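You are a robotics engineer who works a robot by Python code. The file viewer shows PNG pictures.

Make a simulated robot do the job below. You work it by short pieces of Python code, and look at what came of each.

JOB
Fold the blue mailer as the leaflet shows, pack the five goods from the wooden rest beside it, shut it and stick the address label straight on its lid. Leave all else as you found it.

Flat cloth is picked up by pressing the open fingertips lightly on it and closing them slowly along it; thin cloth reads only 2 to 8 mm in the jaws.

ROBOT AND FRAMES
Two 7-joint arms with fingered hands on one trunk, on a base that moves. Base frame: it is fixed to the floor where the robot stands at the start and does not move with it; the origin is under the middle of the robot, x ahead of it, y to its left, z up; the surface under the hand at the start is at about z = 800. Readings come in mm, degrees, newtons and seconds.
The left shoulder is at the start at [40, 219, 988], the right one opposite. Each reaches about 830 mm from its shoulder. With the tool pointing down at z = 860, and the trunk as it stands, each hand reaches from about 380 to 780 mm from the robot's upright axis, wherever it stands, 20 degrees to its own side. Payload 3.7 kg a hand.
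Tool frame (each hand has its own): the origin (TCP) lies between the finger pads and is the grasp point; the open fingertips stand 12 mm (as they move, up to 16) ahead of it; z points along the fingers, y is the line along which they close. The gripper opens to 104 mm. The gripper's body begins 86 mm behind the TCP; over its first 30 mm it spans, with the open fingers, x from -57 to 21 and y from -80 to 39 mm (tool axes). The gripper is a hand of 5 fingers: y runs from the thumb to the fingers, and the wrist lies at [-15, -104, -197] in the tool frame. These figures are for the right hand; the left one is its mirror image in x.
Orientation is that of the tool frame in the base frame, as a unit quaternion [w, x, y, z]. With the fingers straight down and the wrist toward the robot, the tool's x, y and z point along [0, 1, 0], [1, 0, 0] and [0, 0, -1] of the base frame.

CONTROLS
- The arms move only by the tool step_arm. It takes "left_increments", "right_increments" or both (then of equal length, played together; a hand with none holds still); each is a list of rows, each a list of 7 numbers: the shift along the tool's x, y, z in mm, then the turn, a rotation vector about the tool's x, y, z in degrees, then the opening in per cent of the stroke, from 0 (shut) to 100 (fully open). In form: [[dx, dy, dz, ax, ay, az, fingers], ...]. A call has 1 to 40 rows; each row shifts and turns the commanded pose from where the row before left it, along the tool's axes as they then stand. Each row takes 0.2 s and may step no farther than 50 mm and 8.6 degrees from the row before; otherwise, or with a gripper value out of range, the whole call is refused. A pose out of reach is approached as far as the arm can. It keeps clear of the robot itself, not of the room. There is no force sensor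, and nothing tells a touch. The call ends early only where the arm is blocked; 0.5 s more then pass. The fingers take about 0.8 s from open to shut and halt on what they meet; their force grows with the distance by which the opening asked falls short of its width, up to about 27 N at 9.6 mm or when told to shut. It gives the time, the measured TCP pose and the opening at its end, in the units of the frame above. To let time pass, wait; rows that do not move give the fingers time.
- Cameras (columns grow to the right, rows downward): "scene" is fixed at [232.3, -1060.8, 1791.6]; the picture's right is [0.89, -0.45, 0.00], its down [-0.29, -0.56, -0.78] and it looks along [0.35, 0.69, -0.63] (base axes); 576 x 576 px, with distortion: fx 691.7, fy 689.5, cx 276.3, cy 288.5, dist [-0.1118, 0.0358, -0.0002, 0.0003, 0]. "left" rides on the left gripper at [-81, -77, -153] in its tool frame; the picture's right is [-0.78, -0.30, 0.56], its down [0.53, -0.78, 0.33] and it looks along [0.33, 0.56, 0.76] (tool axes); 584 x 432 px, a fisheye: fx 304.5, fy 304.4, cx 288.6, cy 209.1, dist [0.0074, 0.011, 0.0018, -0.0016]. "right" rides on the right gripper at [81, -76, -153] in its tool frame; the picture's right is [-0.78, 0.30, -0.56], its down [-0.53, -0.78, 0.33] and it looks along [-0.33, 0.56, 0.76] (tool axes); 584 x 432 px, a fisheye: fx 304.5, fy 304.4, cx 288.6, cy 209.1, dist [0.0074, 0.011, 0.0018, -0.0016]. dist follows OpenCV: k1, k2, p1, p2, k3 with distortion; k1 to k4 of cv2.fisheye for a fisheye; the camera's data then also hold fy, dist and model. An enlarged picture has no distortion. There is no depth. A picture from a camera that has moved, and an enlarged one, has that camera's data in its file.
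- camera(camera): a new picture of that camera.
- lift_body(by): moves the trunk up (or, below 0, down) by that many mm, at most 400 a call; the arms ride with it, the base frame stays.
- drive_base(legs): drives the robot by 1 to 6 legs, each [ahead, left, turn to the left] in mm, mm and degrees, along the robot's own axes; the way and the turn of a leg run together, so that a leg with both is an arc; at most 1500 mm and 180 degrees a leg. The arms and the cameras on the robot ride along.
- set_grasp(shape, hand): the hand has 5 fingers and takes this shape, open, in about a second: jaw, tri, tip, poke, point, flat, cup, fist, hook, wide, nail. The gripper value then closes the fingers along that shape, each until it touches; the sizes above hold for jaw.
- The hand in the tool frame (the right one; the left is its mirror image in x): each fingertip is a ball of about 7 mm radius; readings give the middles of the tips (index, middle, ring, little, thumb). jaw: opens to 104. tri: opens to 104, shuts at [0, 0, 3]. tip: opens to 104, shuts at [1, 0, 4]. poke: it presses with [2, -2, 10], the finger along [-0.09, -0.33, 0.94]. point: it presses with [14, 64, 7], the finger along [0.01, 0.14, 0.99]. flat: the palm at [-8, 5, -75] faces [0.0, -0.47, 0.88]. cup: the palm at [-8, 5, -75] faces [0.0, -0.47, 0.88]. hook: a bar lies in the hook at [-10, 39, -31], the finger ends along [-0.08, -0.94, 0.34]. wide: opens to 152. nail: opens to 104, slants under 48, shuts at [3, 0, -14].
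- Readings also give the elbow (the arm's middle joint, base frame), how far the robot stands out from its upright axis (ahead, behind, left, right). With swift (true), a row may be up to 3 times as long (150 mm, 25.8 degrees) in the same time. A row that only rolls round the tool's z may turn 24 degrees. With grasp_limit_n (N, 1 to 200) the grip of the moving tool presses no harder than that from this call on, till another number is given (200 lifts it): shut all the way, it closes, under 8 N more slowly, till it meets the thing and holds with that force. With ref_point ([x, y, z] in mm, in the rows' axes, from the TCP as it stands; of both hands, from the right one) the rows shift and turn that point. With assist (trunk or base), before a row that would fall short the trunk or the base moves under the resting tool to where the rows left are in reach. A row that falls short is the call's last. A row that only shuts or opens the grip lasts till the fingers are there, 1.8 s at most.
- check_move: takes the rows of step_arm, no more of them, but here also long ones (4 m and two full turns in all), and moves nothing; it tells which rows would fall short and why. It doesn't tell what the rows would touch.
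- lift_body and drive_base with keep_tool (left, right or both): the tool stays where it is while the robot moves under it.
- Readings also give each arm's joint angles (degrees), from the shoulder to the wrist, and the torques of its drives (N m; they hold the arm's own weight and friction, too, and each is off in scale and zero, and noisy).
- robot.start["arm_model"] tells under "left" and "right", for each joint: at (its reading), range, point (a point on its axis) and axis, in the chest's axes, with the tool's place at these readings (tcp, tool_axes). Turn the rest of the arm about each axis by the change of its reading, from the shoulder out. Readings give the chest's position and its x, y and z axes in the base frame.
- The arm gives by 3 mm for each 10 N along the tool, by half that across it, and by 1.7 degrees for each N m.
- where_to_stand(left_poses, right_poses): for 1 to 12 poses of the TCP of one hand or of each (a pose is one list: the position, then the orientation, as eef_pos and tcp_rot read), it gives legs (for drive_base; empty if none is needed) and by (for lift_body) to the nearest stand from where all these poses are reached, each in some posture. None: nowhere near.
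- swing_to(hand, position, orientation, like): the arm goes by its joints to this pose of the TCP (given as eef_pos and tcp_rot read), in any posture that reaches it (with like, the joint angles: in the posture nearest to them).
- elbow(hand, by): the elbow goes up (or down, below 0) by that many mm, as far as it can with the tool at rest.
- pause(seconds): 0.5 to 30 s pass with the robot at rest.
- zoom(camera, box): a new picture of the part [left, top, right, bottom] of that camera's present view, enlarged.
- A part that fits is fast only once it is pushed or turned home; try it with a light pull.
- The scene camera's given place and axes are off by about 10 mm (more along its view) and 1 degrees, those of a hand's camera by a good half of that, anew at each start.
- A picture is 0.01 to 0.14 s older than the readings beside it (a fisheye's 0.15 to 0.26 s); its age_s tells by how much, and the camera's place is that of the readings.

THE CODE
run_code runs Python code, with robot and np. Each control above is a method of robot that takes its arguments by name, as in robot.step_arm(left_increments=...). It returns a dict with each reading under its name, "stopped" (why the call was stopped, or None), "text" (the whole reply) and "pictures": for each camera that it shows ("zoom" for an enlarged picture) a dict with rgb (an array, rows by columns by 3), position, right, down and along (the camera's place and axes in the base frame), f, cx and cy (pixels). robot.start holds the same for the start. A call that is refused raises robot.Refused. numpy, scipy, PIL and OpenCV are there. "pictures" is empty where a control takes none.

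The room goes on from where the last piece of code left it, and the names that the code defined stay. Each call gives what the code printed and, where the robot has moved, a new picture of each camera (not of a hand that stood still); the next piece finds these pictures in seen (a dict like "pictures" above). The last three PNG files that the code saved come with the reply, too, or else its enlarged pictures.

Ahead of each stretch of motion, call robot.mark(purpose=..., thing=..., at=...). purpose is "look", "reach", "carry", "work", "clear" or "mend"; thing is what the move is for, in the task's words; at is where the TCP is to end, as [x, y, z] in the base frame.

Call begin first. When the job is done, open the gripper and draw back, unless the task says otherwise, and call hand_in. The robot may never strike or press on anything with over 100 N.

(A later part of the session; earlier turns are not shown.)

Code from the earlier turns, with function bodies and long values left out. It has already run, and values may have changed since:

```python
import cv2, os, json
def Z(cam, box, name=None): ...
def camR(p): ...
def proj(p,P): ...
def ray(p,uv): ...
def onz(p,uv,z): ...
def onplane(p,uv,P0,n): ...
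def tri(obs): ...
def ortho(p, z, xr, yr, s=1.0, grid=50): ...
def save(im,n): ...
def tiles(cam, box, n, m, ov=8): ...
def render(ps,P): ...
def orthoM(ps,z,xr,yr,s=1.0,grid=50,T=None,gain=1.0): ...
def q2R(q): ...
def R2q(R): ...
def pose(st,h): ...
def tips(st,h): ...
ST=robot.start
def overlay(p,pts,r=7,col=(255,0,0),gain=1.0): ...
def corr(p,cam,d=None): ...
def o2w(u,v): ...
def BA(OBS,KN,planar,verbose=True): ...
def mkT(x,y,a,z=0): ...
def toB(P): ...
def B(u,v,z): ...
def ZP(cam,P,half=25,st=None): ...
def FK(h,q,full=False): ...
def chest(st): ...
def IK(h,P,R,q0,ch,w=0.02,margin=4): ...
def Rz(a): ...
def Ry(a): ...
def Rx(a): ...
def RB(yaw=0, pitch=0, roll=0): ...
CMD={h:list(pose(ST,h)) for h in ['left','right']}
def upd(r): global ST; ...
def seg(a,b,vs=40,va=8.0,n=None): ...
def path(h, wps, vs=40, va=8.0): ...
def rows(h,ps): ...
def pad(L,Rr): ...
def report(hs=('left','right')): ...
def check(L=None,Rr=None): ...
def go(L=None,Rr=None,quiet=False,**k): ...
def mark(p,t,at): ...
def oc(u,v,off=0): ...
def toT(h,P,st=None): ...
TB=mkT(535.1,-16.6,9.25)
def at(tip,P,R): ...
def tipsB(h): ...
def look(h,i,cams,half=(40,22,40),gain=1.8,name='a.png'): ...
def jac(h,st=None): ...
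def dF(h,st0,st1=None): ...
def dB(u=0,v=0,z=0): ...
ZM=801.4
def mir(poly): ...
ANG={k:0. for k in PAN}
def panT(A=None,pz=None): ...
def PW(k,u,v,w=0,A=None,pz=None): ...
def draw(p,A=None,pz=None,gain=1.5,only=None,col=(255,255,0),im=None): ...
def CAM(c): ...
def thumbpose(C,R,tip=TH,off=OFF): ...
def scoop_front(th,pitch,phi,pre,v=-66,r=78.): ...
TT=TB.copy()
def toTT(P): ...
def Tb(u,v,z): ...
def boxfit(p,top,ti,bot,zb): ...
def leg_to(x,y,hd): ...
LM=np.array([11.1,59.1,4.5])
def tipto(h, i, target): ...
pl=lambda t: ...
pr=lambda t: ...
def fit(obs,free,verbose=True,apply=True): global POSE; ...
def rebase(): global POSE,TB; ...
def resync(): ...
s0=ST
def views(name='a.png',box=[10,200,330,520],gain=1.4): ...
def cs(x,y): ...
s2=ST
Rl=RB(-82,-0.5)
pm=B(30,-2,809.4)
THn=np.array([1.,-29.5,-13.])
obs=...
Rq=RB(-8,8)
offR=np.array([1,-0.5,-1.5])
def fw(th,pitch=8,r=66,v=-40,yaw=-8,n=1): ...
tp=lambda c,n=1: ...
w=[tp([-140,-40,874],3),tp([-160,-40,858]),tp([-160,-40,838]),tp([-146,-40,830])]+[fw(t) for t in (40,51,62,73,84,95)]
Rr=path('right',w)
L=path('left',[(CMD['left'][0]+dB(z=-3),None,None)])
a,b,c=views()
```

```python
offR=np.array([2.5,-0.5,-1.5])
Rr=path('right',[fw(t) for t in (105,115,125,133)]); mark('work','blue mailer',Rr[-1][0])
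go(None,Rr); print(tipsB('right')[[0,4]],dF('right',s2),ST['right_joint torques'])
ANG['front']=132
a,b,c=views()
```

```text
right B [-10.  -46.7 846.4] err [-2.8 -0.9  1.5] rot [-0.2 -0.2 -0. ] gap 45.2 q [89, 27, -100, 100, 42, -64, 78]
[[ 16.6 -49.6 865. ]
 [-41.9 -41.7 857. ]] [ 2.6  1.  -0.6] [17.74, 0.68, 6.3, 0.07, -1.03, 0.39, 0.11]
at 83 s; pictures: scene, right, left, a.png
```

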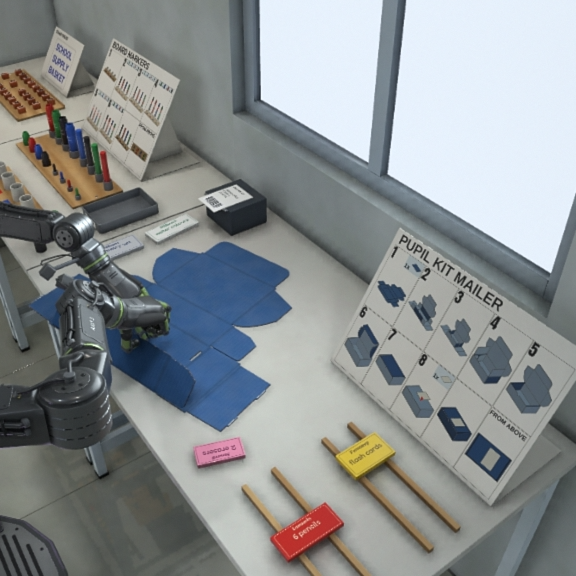

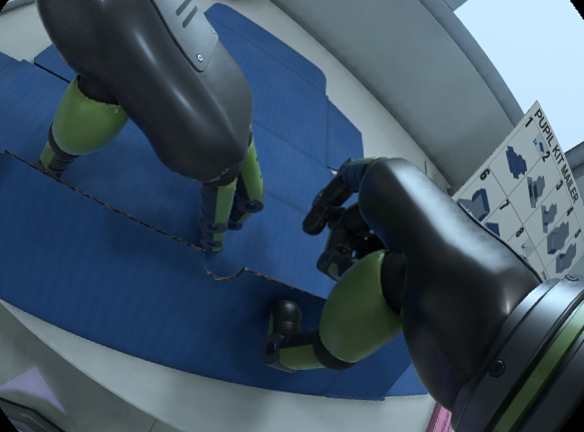

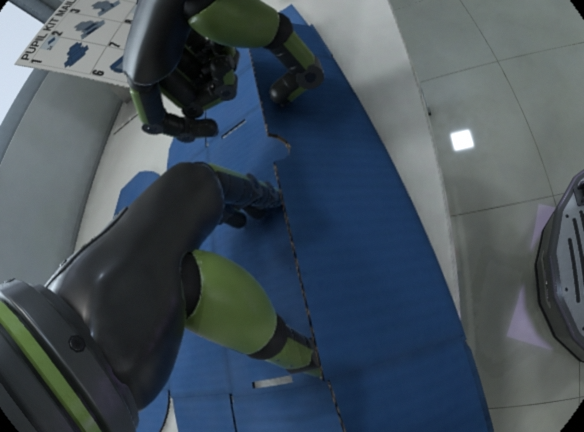

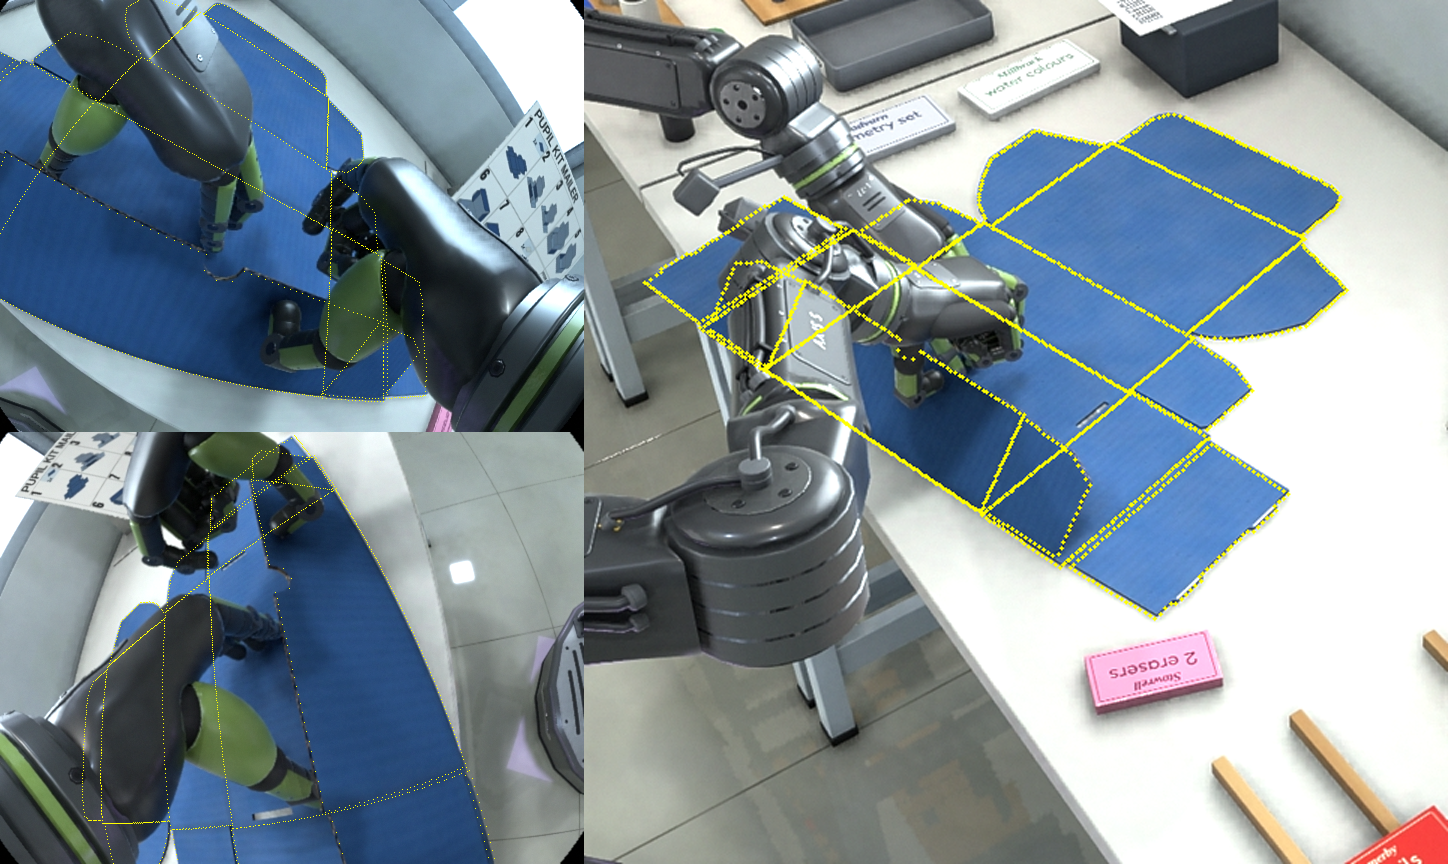

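```python
offR=np.array([0,0,-1.])
s3=ST
Rr=path('right',[fw(t) for t in (120,105,90,78)]); mark('clear','blue mailer',Rr[-1][0])
go(None,Rr); print(tipsB('right')[[0,4]],dF('right',s2),ST['right_joint torques'])
ANG['front']=88
a,b,c=views()
```

```text
right B [-70.7 -45.1 854.9] err [-0.3  0.3  0.4] rot [-0.3 -0.3 -0.1] gap 46.6 q [90, 34, -101, 116, 40, -70, 84]
[[ -44.1  -48.   873.6]
 [-103.8  -39.7  864. ]] [ 0.1  0.4 -0.1] [16.84, 1.14, 6.32, 0.59, -0.87, 0.11, 0.04]
at 84 s; pictures: scene, right, a.png
```

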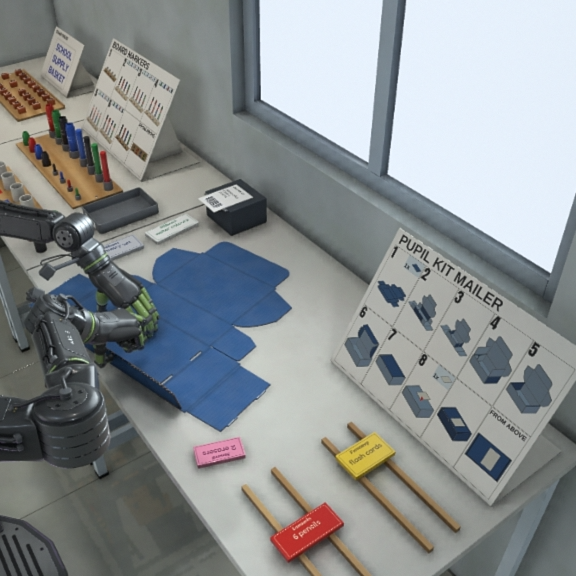

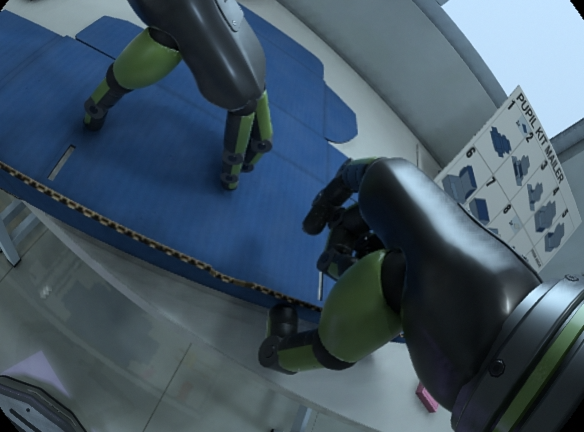

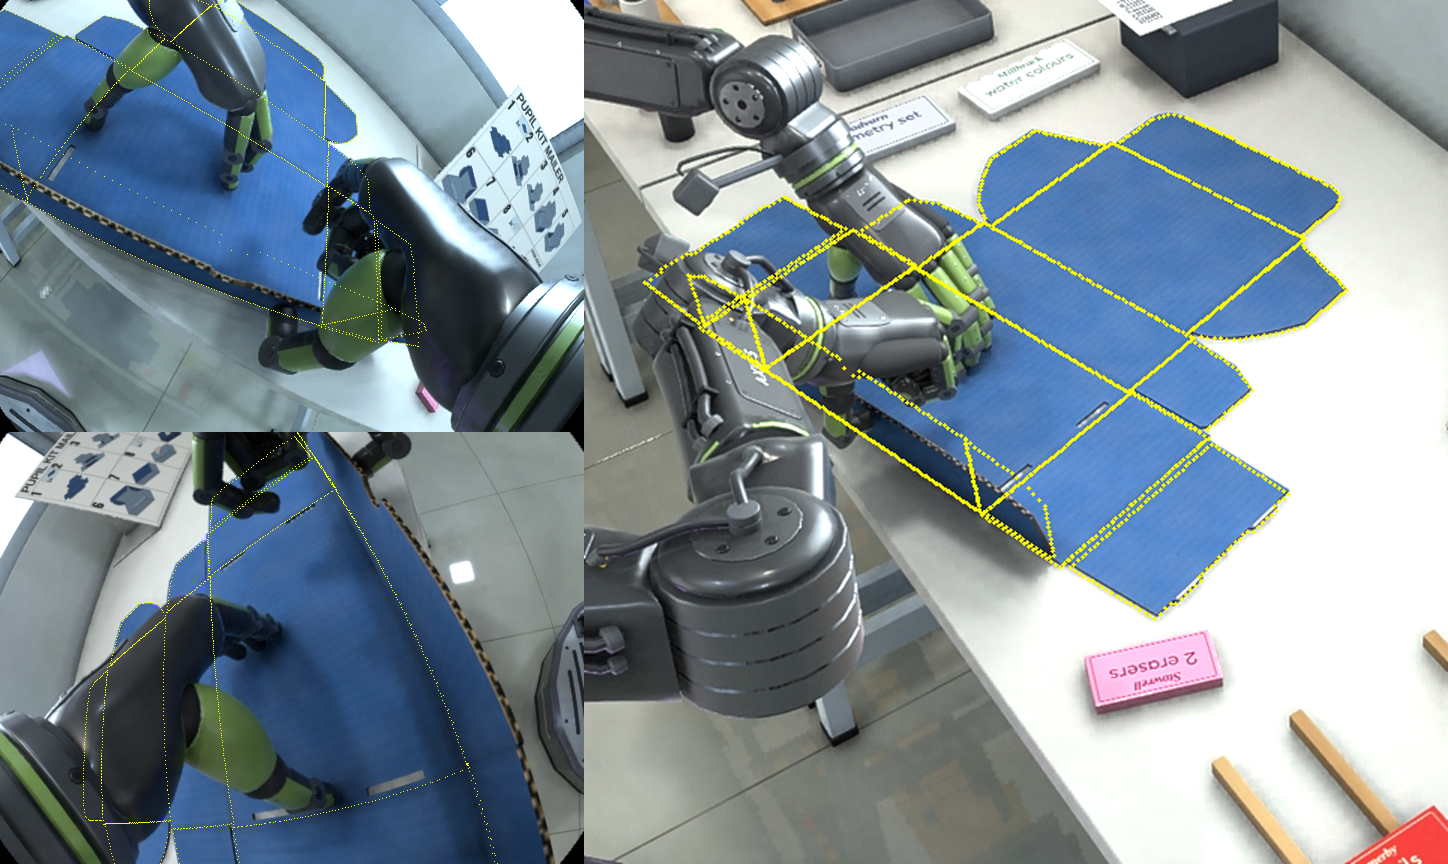

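```python
ps=look('right',4,['right','scene','left'],half=(35,20,35),name='b.png')
Rr=path('right',[fw(t) for t in (69,60)])
go(None,Rr); print(tipsB('right')[[0,4]],dF('right',s2),ST['right_joint torques'])
ANG['front']=70
a,b,c=views()
```

```text
right B [-89.  -44.9 845.9] err [-0.2  0.4  1.1] rot [-0.2 -0.2 -0. ] gap 46.8 q [89, 35, -102, 119, 37, -72, 86]
[[ -62.4  -47.8  864.5]
 [-121.9  -39.8  854.6]] [ 0.6  0.7 -0.9] [16.17, 0.73, 6.32, 0.59, -0.87, 0.16, -0.03]
at 88 s; pictures: scene, right, left, b.png, a.png
```

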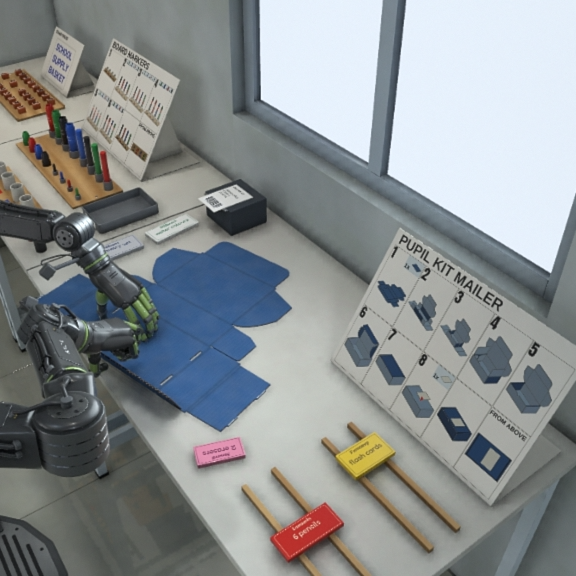

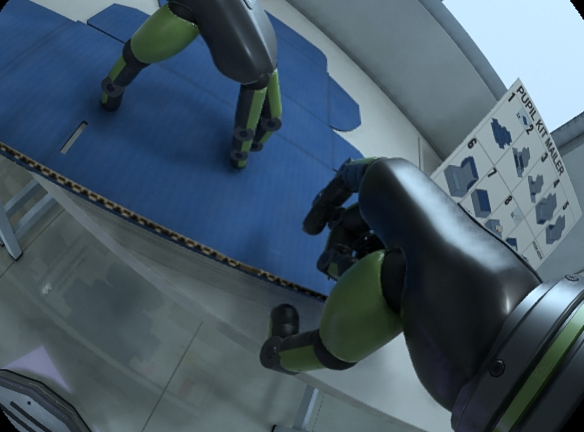

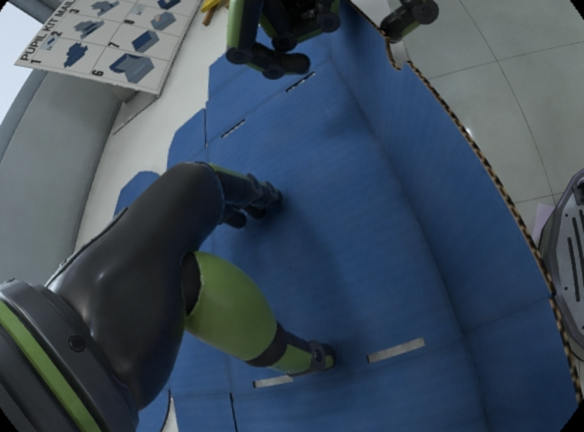

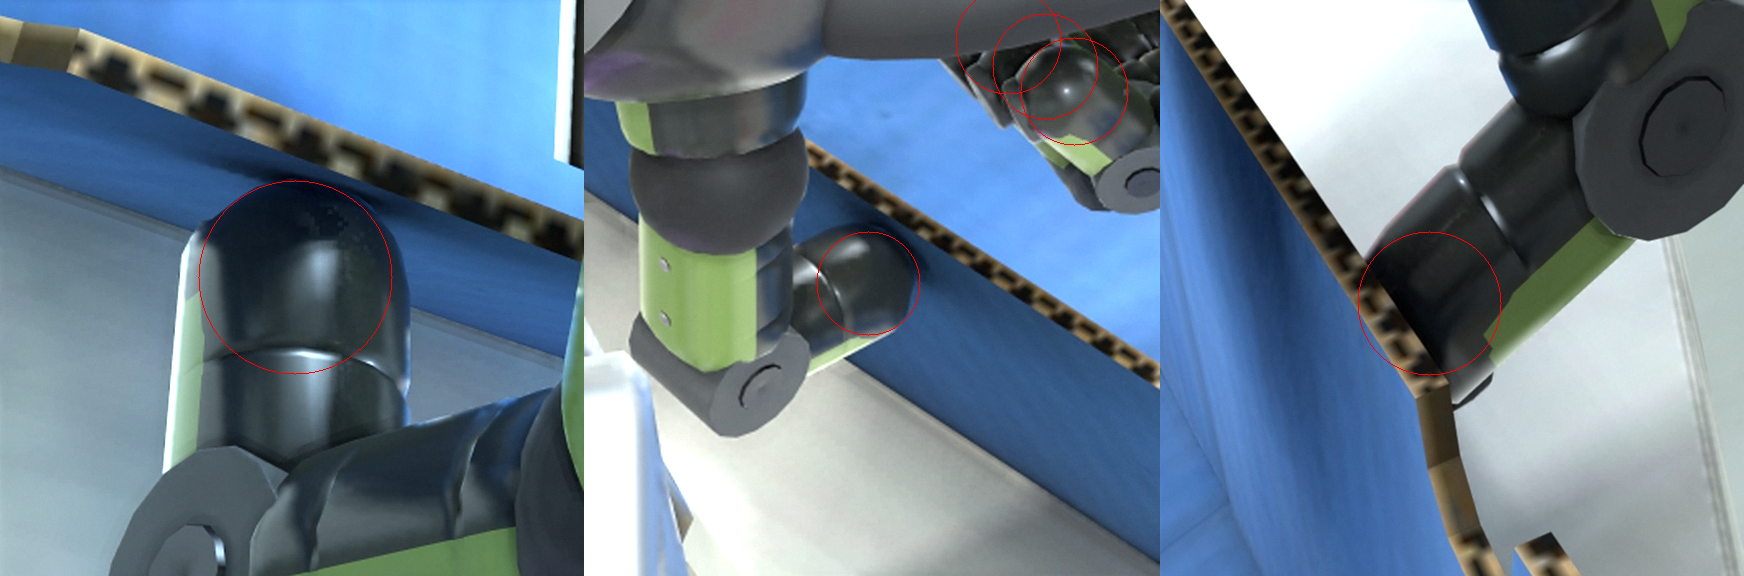

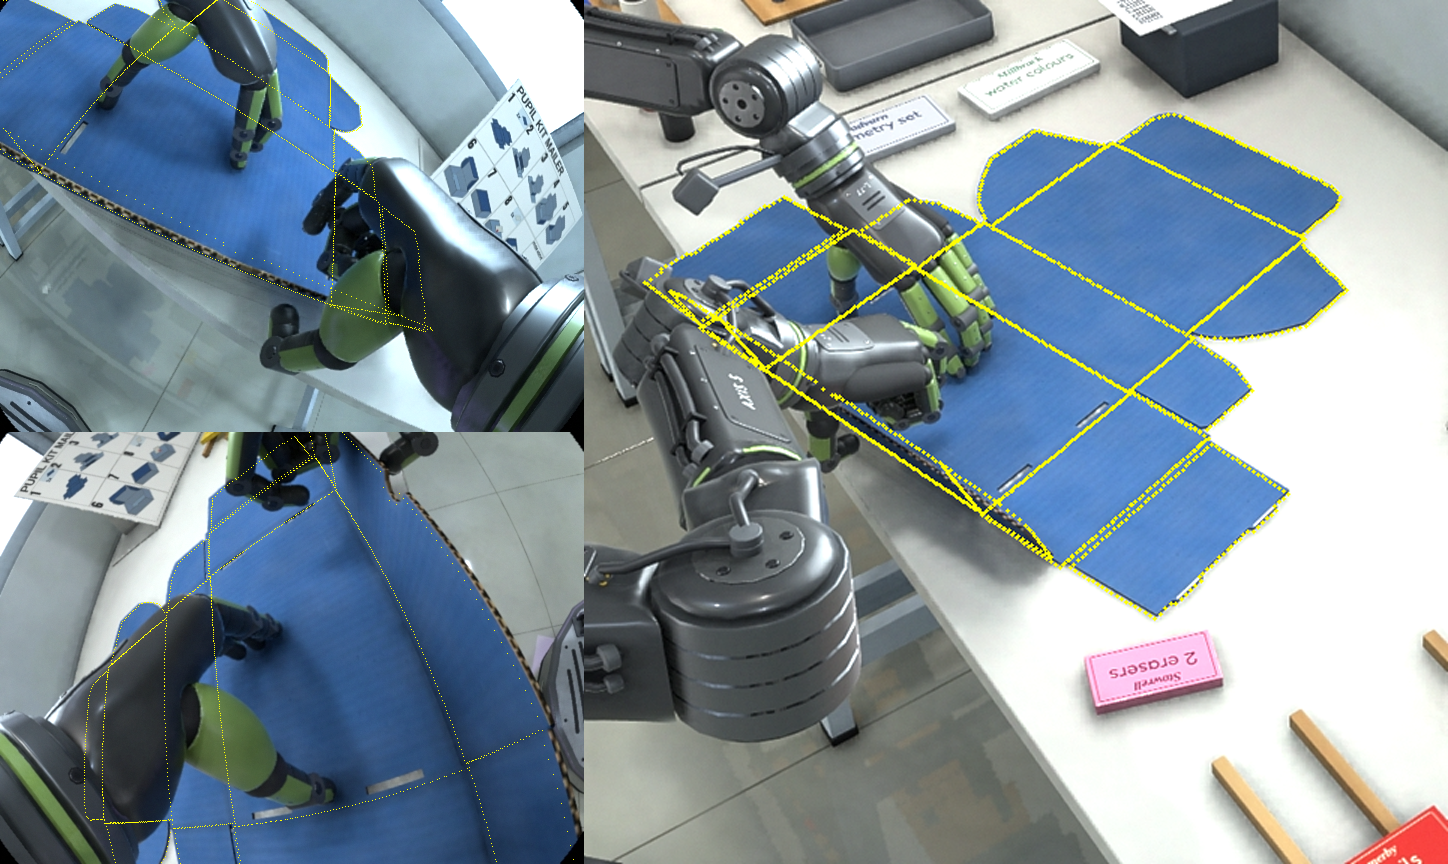

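```python
fit([(b,(410,63),'front',(-158,11)),(b,(388,35),'front',(-158,-11)),(b,(553,295),'front',(-158,121))],['front'])
hs=corr(Z('scene',[20,205,170,355]),'scene'); hr=corr(Z('right',[80,0,300,180]),'right'); hl=corr(Z('left',[0,140,350,432]),'left')
def gridT(p,h,x0,gain=1.8):
    im=np.ascontiguousarray(np.clip(p['rgb']*gain,0,255).astype(np.uint8)); P0,R=pose(ST,h)
    return im
save(np.hstack([gridT(hs,'left',0,1.4),gridT(hr,'left',0)[:576]]),'a.png')
# side view of the left hand in its own frame, from the right camera and the scene camera
def side(p,h,x0,s=3,gain=1.8,yr=(-150,100),zr=(-220,20),st=None):
    P0,R=pose(st or ST,h); ys=np.arange(yr[0],yr[1],1/s); zs=np.arange(zr[0],zr[1],1/s)
    Zg,Yg=np.meshgrid(zs,ys,indexing='ij'); P=np.stack([np.full_like(Yg,x0),Yg,Zg],-1)@R.T+P0
    im=np.ascontiguousarray(np.clip(render([p],P)*gain,0,255).astype(np.uint8))
    for y in range(yr[0]+10,yr[1],20):
        cv2.putText(im,str(y),(int((y-yr[0])*s)-10,12),0,0.35,(255,255,0),1)
        for z in range(zr[0],zr[1],20): cv2.circle(im,(int((y-yr[0])*s),int((z-zr[0])*s)),1,(255,0,0),-1)
    for z in range(zr[0],zr[1],20): cv2.putText(im,str(z),(0,int((z-zr[0])*s)+4),0,0.35,(255,255,0),1)
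    return im
hl2=corr(Z('left',[190,0,460,110]),'left')
save(np.hstack([side(hr,'left',-15),side(hl,'left',-15)]),'b.png')
save(np.hstack([side(hl2,'right',10),side(corr(Z('scene',[20,270,170,420]),'scene'),'right',-45,gain=1.4)]),'c.png')
```

```text
{'front': 66.4} res [1.8 1.4 1.1]
at 91 s; pictures: a.png, b.png, c.png
```

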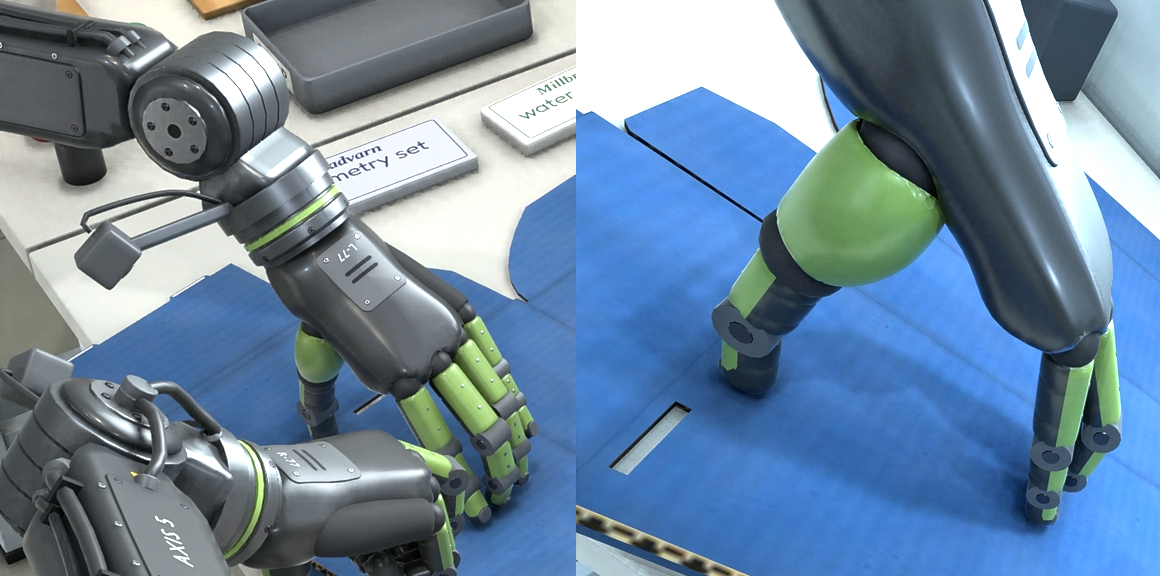

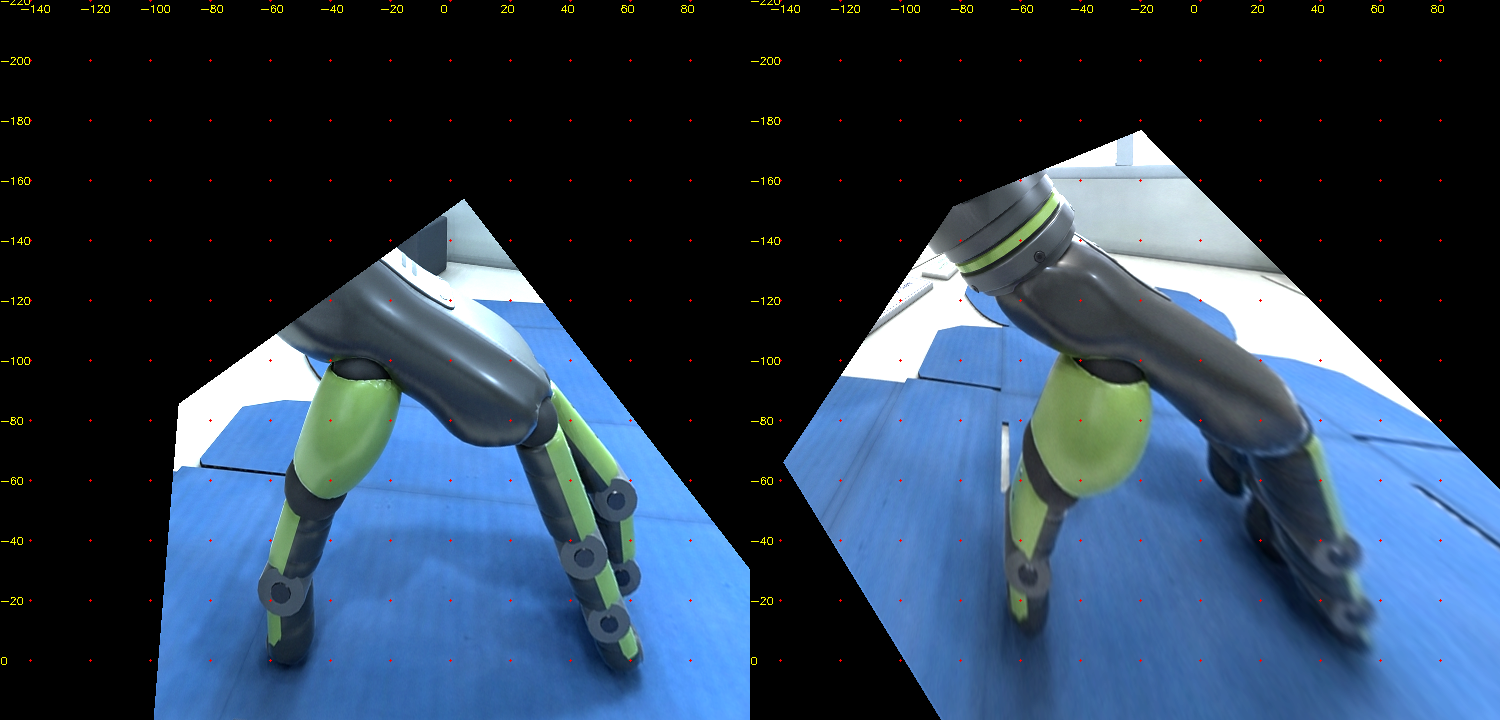

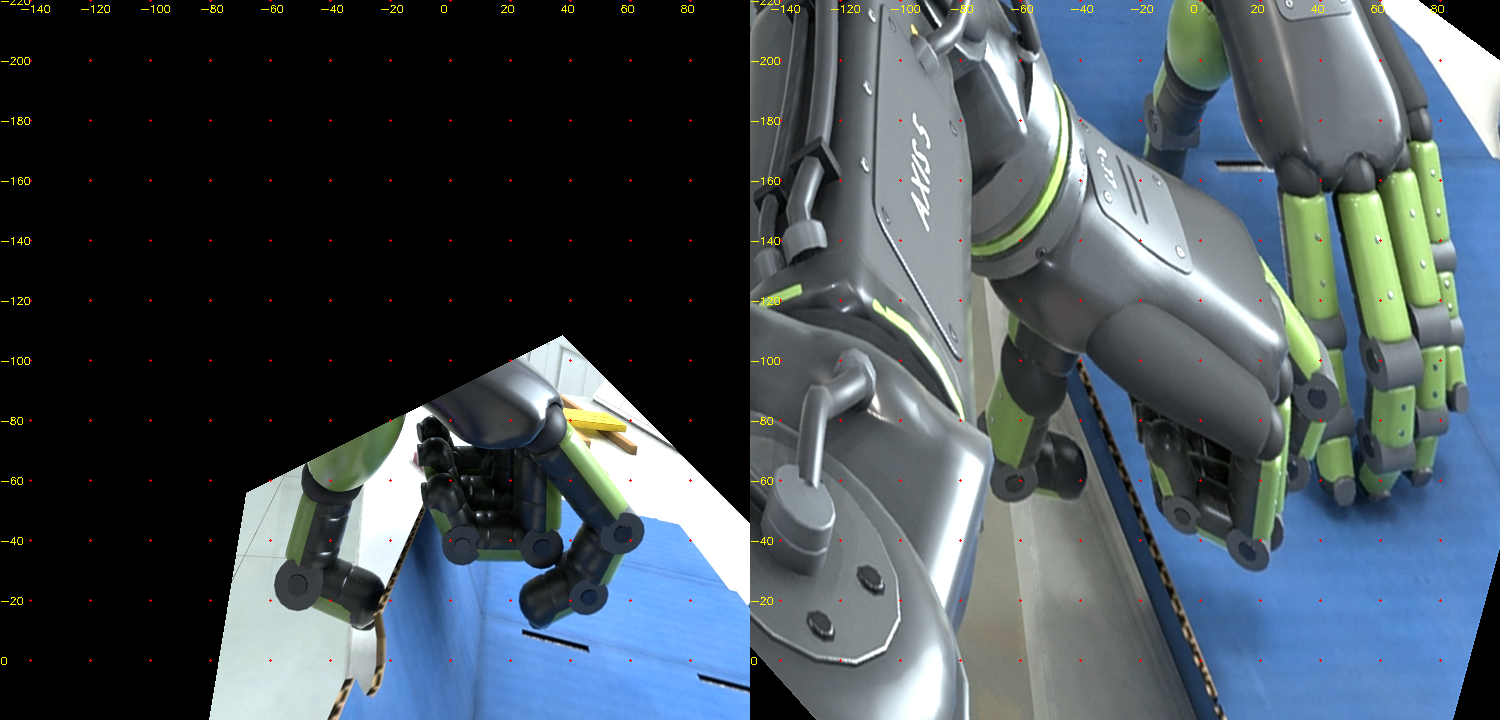

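```python
m1=corr(Z('scene',[0,100,170,270]),'scene')
save(cv2.resize(m1['rgb'],(1152,1152),interpolation=cv2.INTER_CUBIC),'a.png')
ms=[corr(p,'scene') for p in tiles('scene',[0,60,290,290],2,2)]
save(orthoM(ms,800.4,(-220,440),(220,900),1.4,grid=50,T=TT,gain=1.2),'b.png')
```

```text
at 91 s; pictures: a.png, b.png
```

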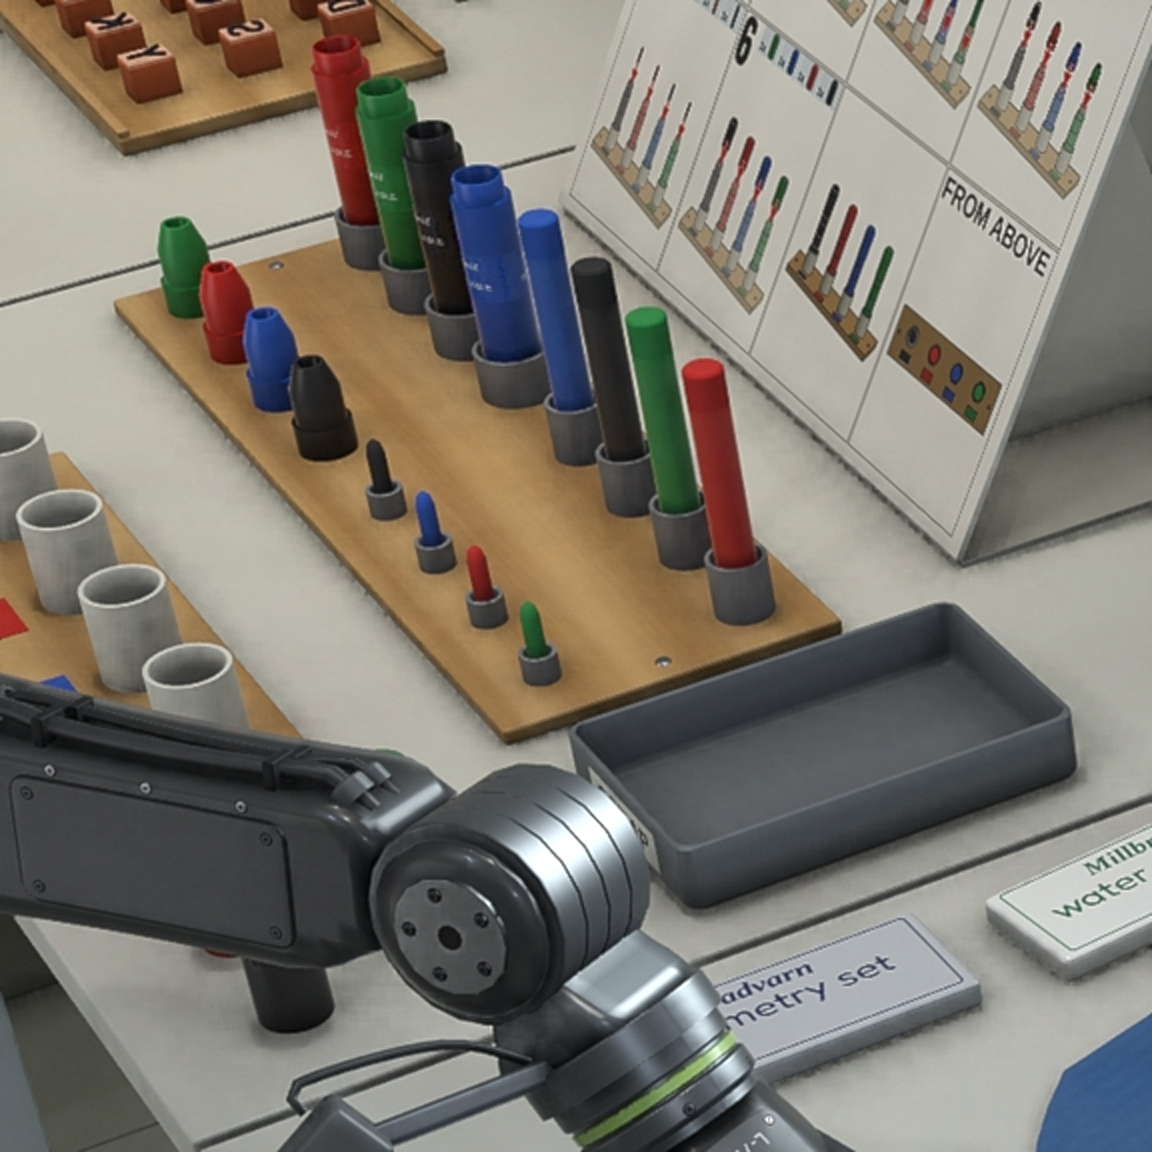

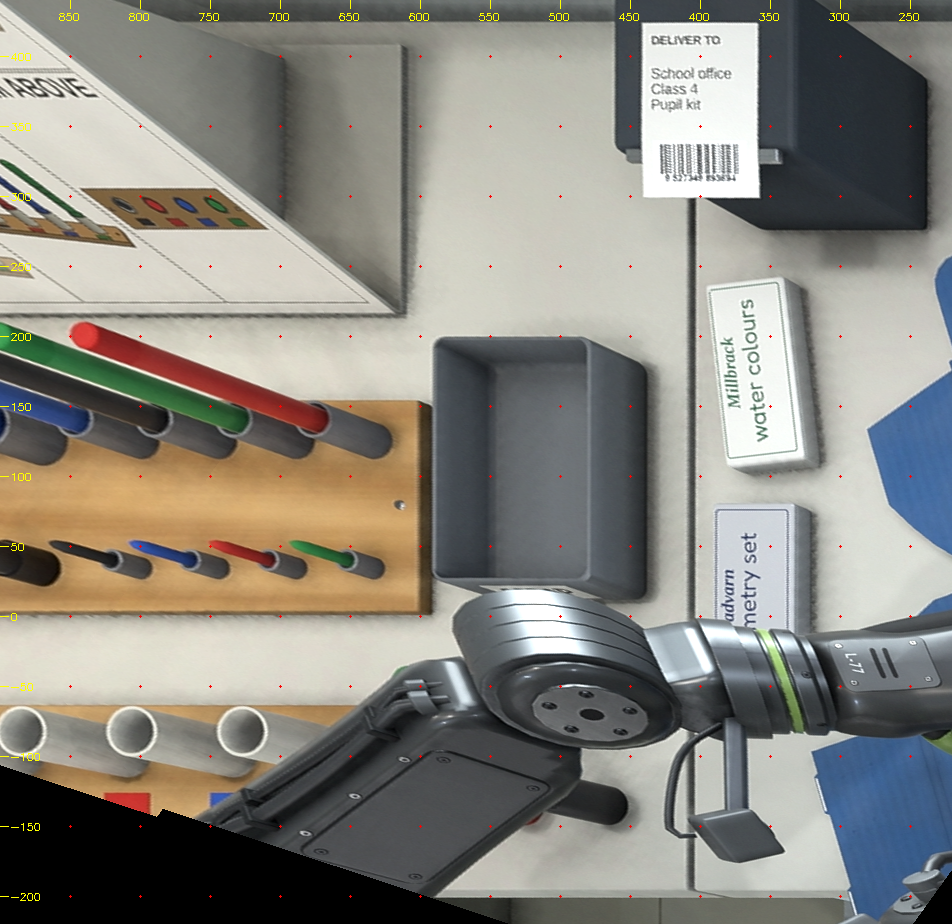

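```python
pL=CMD['left'][0]
L=path('left',[(pL+dB(4,0,15),None,None,1),(pL+dB(32,0,15),None,None,1),(pL+dB(36,0,1),None,None,2)])
mark('reach','blue mailer',L[-1][0]); go(L,None)
offR=np.array([2,0,-1.5])
Rr=path('right',[fw(t) for t in (72,88,104,118,130,141,151,160)]); mark('work','blue mailer',Rr[-1][0])
go(None,Rr); print(tipsB('right')[[0,4]],dF('right',s2),ST['right_joint torques'],tipsB('left'))
ANG['front']=160
a,b,c=views()
```

```text
left B [ 38.9  56.6 812.3] err [-0.1  0.   7.4] rot [-1.2 -0.2 -0.1] gap 95.9 q [74, 29, -78, 73, 92, -55, -28]
right B [ 10.3 -44.  833.5] err [-2.1  1.3 12.3] rot [-0.1 -0.   0.2] gap 45.3 q [88, 24, -101, 94, 43, -60, 76]
[[ 37.  -46.8 852. ]
 [-21.  -40.6 843.9]] [ 12.7   1.  -16.5] [11.41, 0.79, 2.11, -2.51, -0.66, 0.41, -0.03] [[ 40.7  -4.4 811.8]
 [ 59.   -3.4 810.5]
 [ 75.2  -0.2 815.1]
 [ 89.4   4.8 833.5]
 [ 30.9 113.9 811. ]]
at 94 s; pictures: scene, right, left, a.png
```

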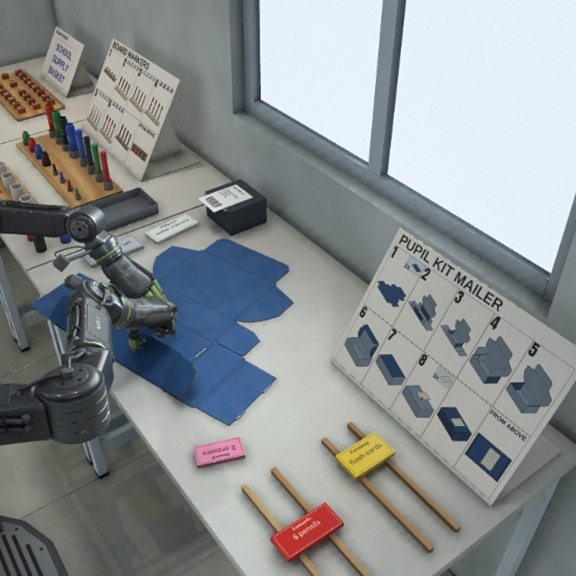

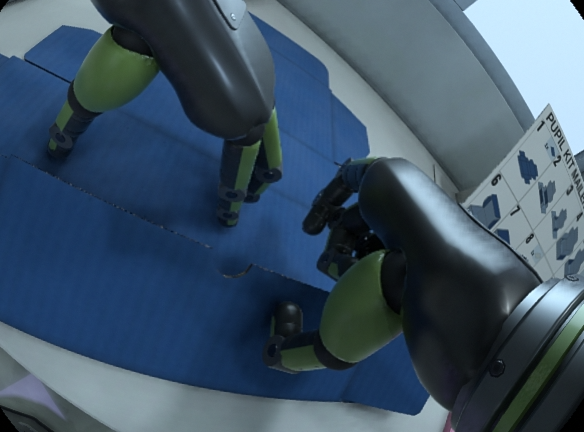

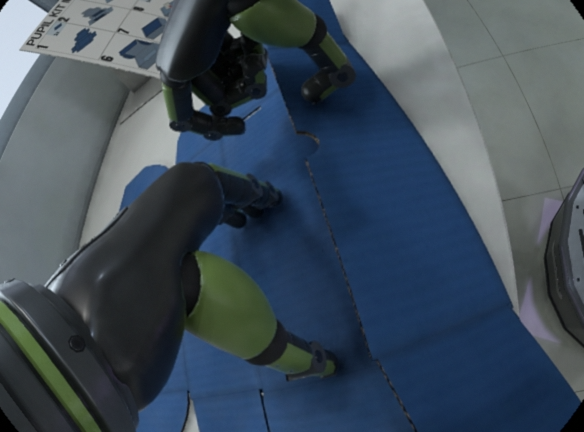

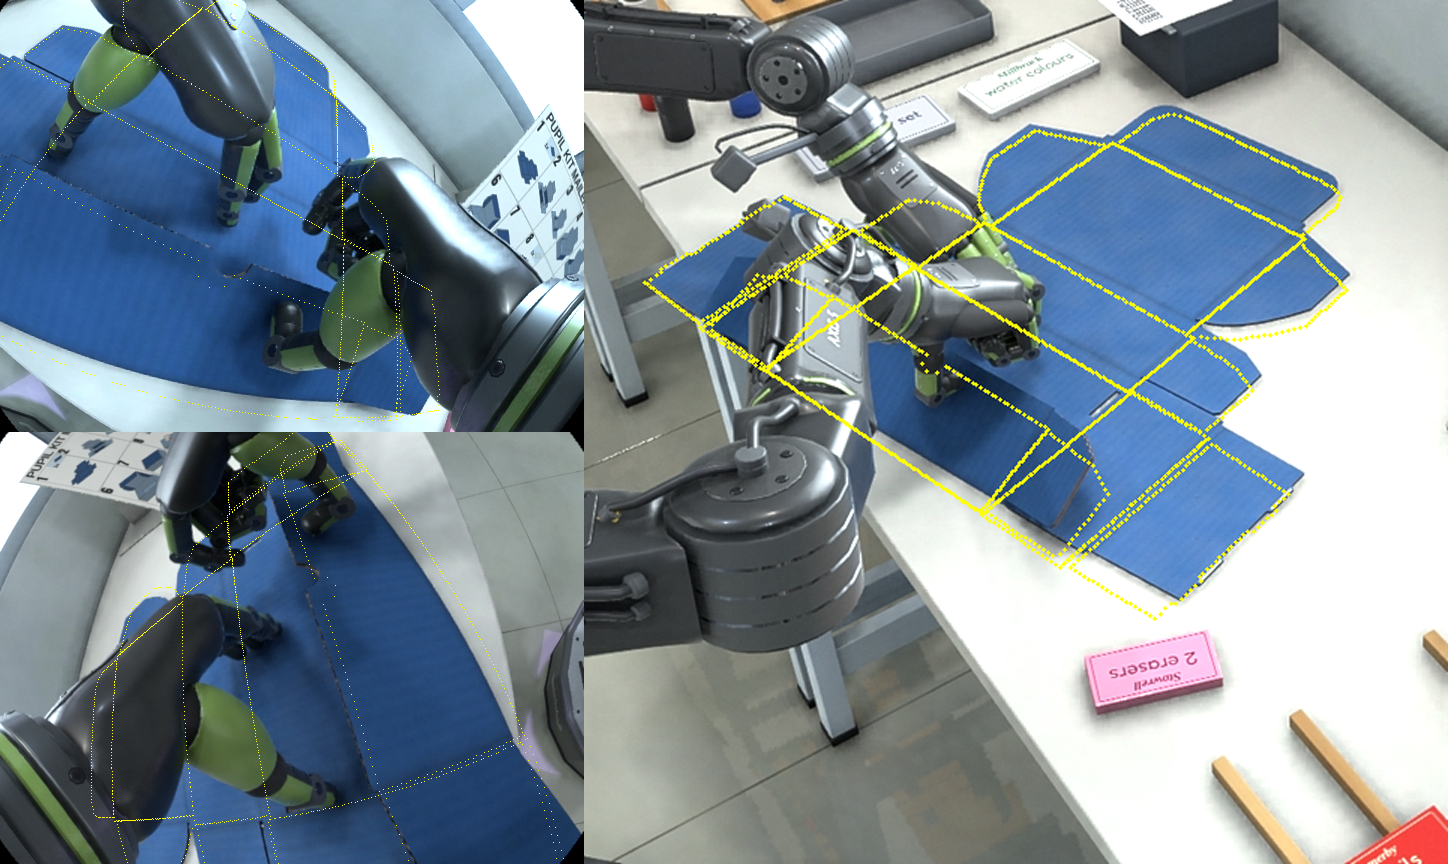

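```python
z1=corr(Z('scene',[150,335,230,415]),'scene'); z2=corr(Z('left',[330,230,584,432]),'left'); z3=corr(Z('right',[300,300,440,432]),'right')
a0,b0,c0=a,b,c
Rr=path('right',[fw(t,r=r) for t,r in ((140,70),(128,72),(112,72),(96,72),(80,72),(66,72))]); mark('clear','blue mailer',Rr[-1][0])
go(None,Rr); print(tipsB('right')[[0,4]],dF('right',s2))
save(np.hstack([np.clip(z*1.8,0,255).astype(np.uint8)[:576] for z in (z1['rgb'],z2['rgb'],z3['rgb'])]),'b.png')
ANG['front']=72
a,b,c=views()
```

```text
right B [-84.2 -46.6 854.5] err [-0.6 -1.3  0.8] rot [-0.2 -0.2 -0.1] gap 46.1 q [90, 35, -101, 118, 38, -72, 86]
[[ -57.5  -49.5  873.1]
 [-117.4  -40.5  863.6]] [ 1.1  0.8 -0.9]
at 96 s; pictures: scene, right, left, b.png, a.png
```

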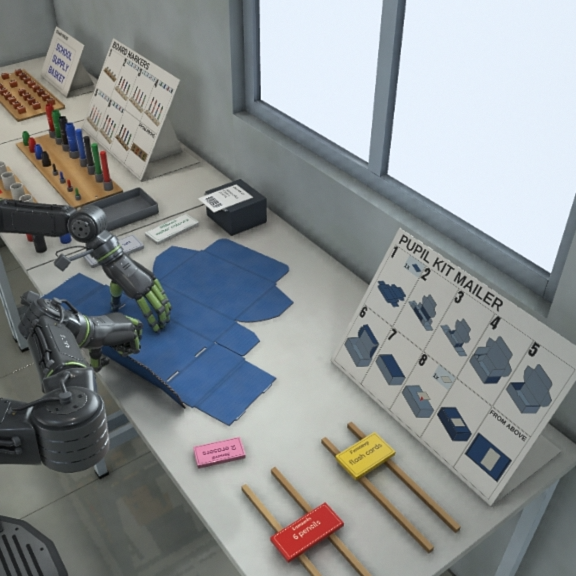

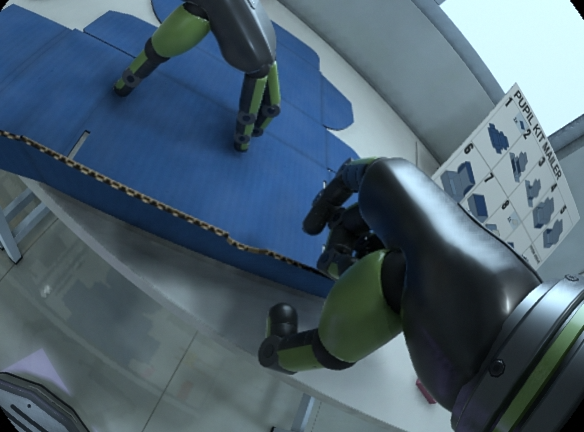

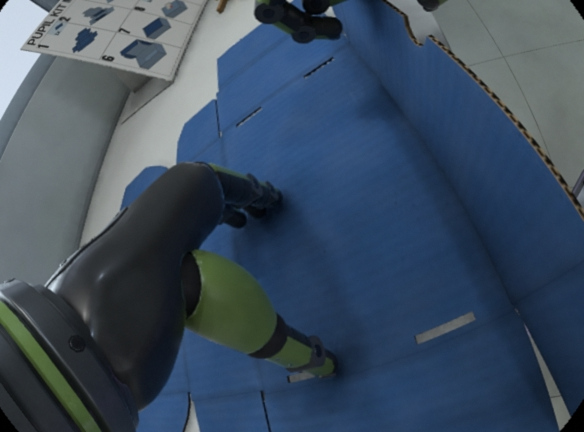

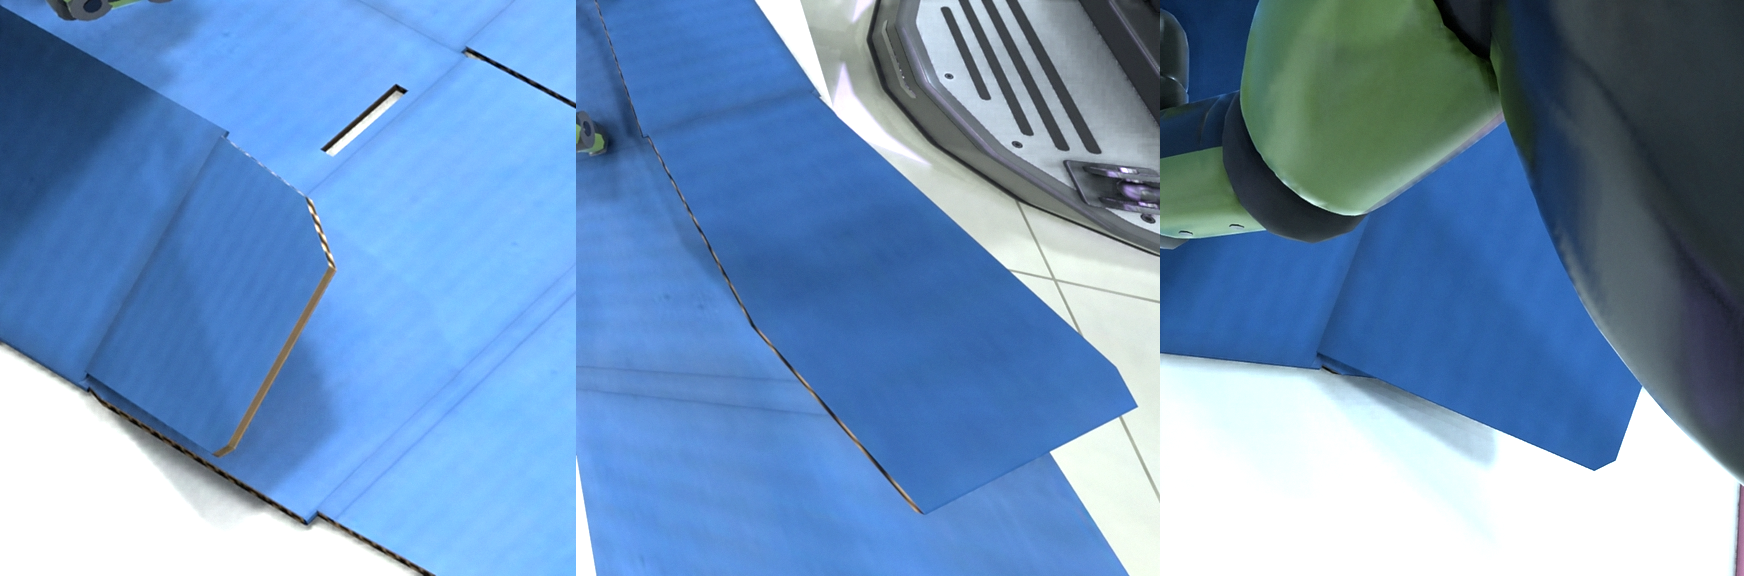

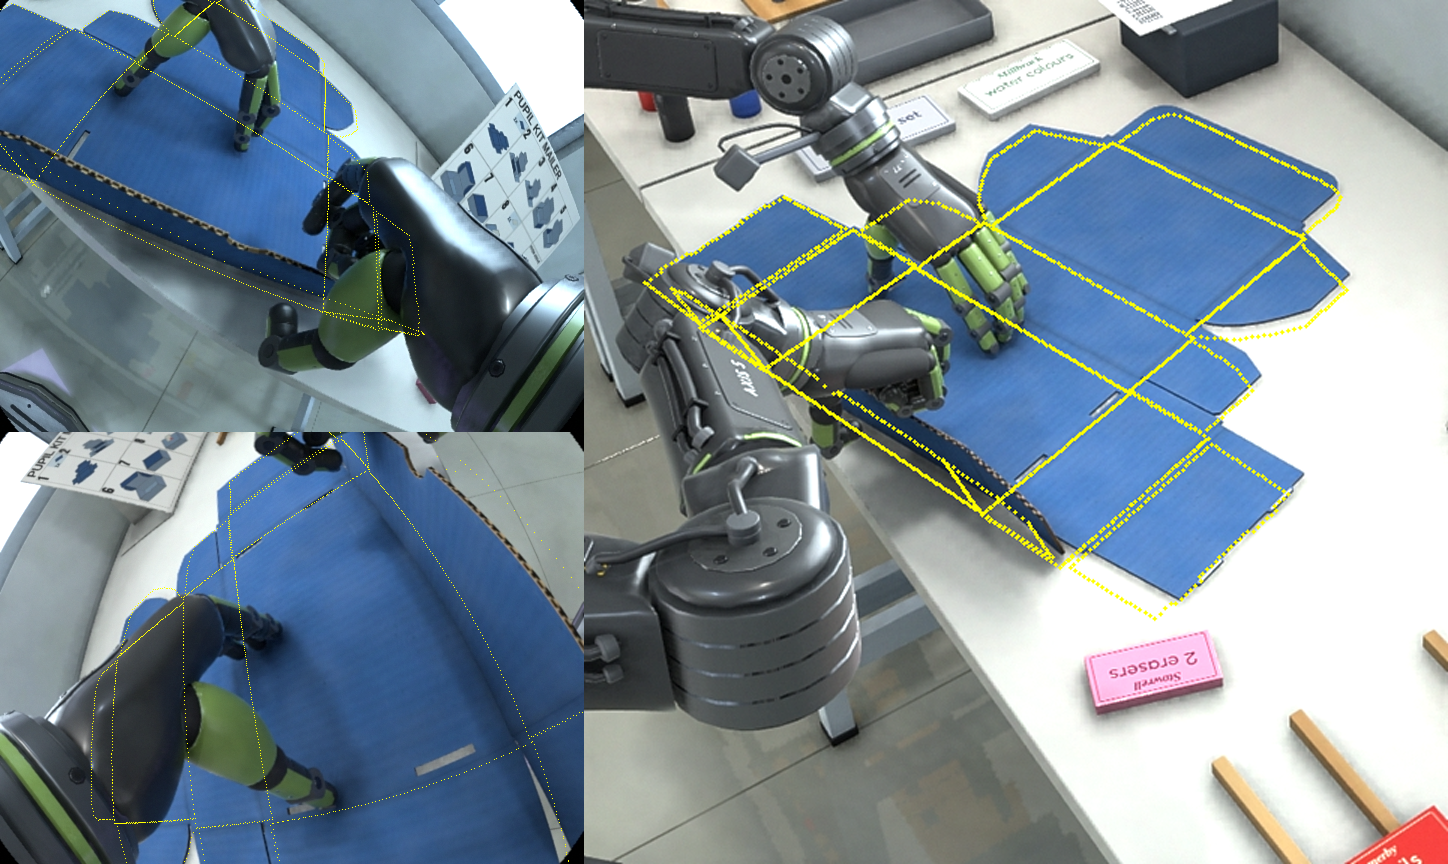

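```python
obs=[(c,cs(1304,474),'iR',(73.6,-285.5,1)),(c,cs(1177,598),'iR',(-73.6,-285.5,1)),(c,cs(1349,276),'fR',(282.5,-182,1)),(c,cs(1030,124),'fL',(282.5,182,1)),(c,cs(1105,405),'floor',(42,-117.4,1)),
 (b,(431,37),'front',(-158,11)),(b,(405,15),'front',(-158,-11)),(a,(228,232),'front',(-158,11)),(b,(446,328),'floor',(-42,117.4,1)),(b,(516,309),'floor',(-79.5,121,1))]
fit(obs,['u','v','yaw','front']); rebase()
z4=corr(Z('scene',[130,350,210,430]),'scene'); z5=corr(Z('left',[424,130,584,432]),'left')
A=dict(ANG,eFR=-8,eFL=-8)
save(np.hstack([draw(z4,A),draw(z5,A)[:576]]),'b.png')
# the over-folded state
zo=[(z1,(227,132),'front',(-158,-121)),(z1,(333,266),'eFR',(-140,-196)),(z1,(231,448),'eFR',(-86,-196)),(z1,(310,199),'eFR',(-152.3,-171))]
A0=dict(ANG); ANG['front']=140; fit(zo,['front','eFR'],apply=False); ANG.update(A0)
print(toTT(TB[:3,3]),np.degrees(np.arctan2(TB[1,0],TB[0,0]))-9.25)
```

```text
{'u': 10.9, 'v': -1.0, 'yaw': 2.0, 'front': 74.1} res [0.7 1.8 2.3 0.3 1.  1.4 0.8 0.8 0.8 2.3]
{'front': 147.2, 'eFR': -24.8} res [0.8 0.6 1.4 0.7]
[-77.2  25.7   0. ] 18.06865196391412
at 96 s; pictures: b.png
```

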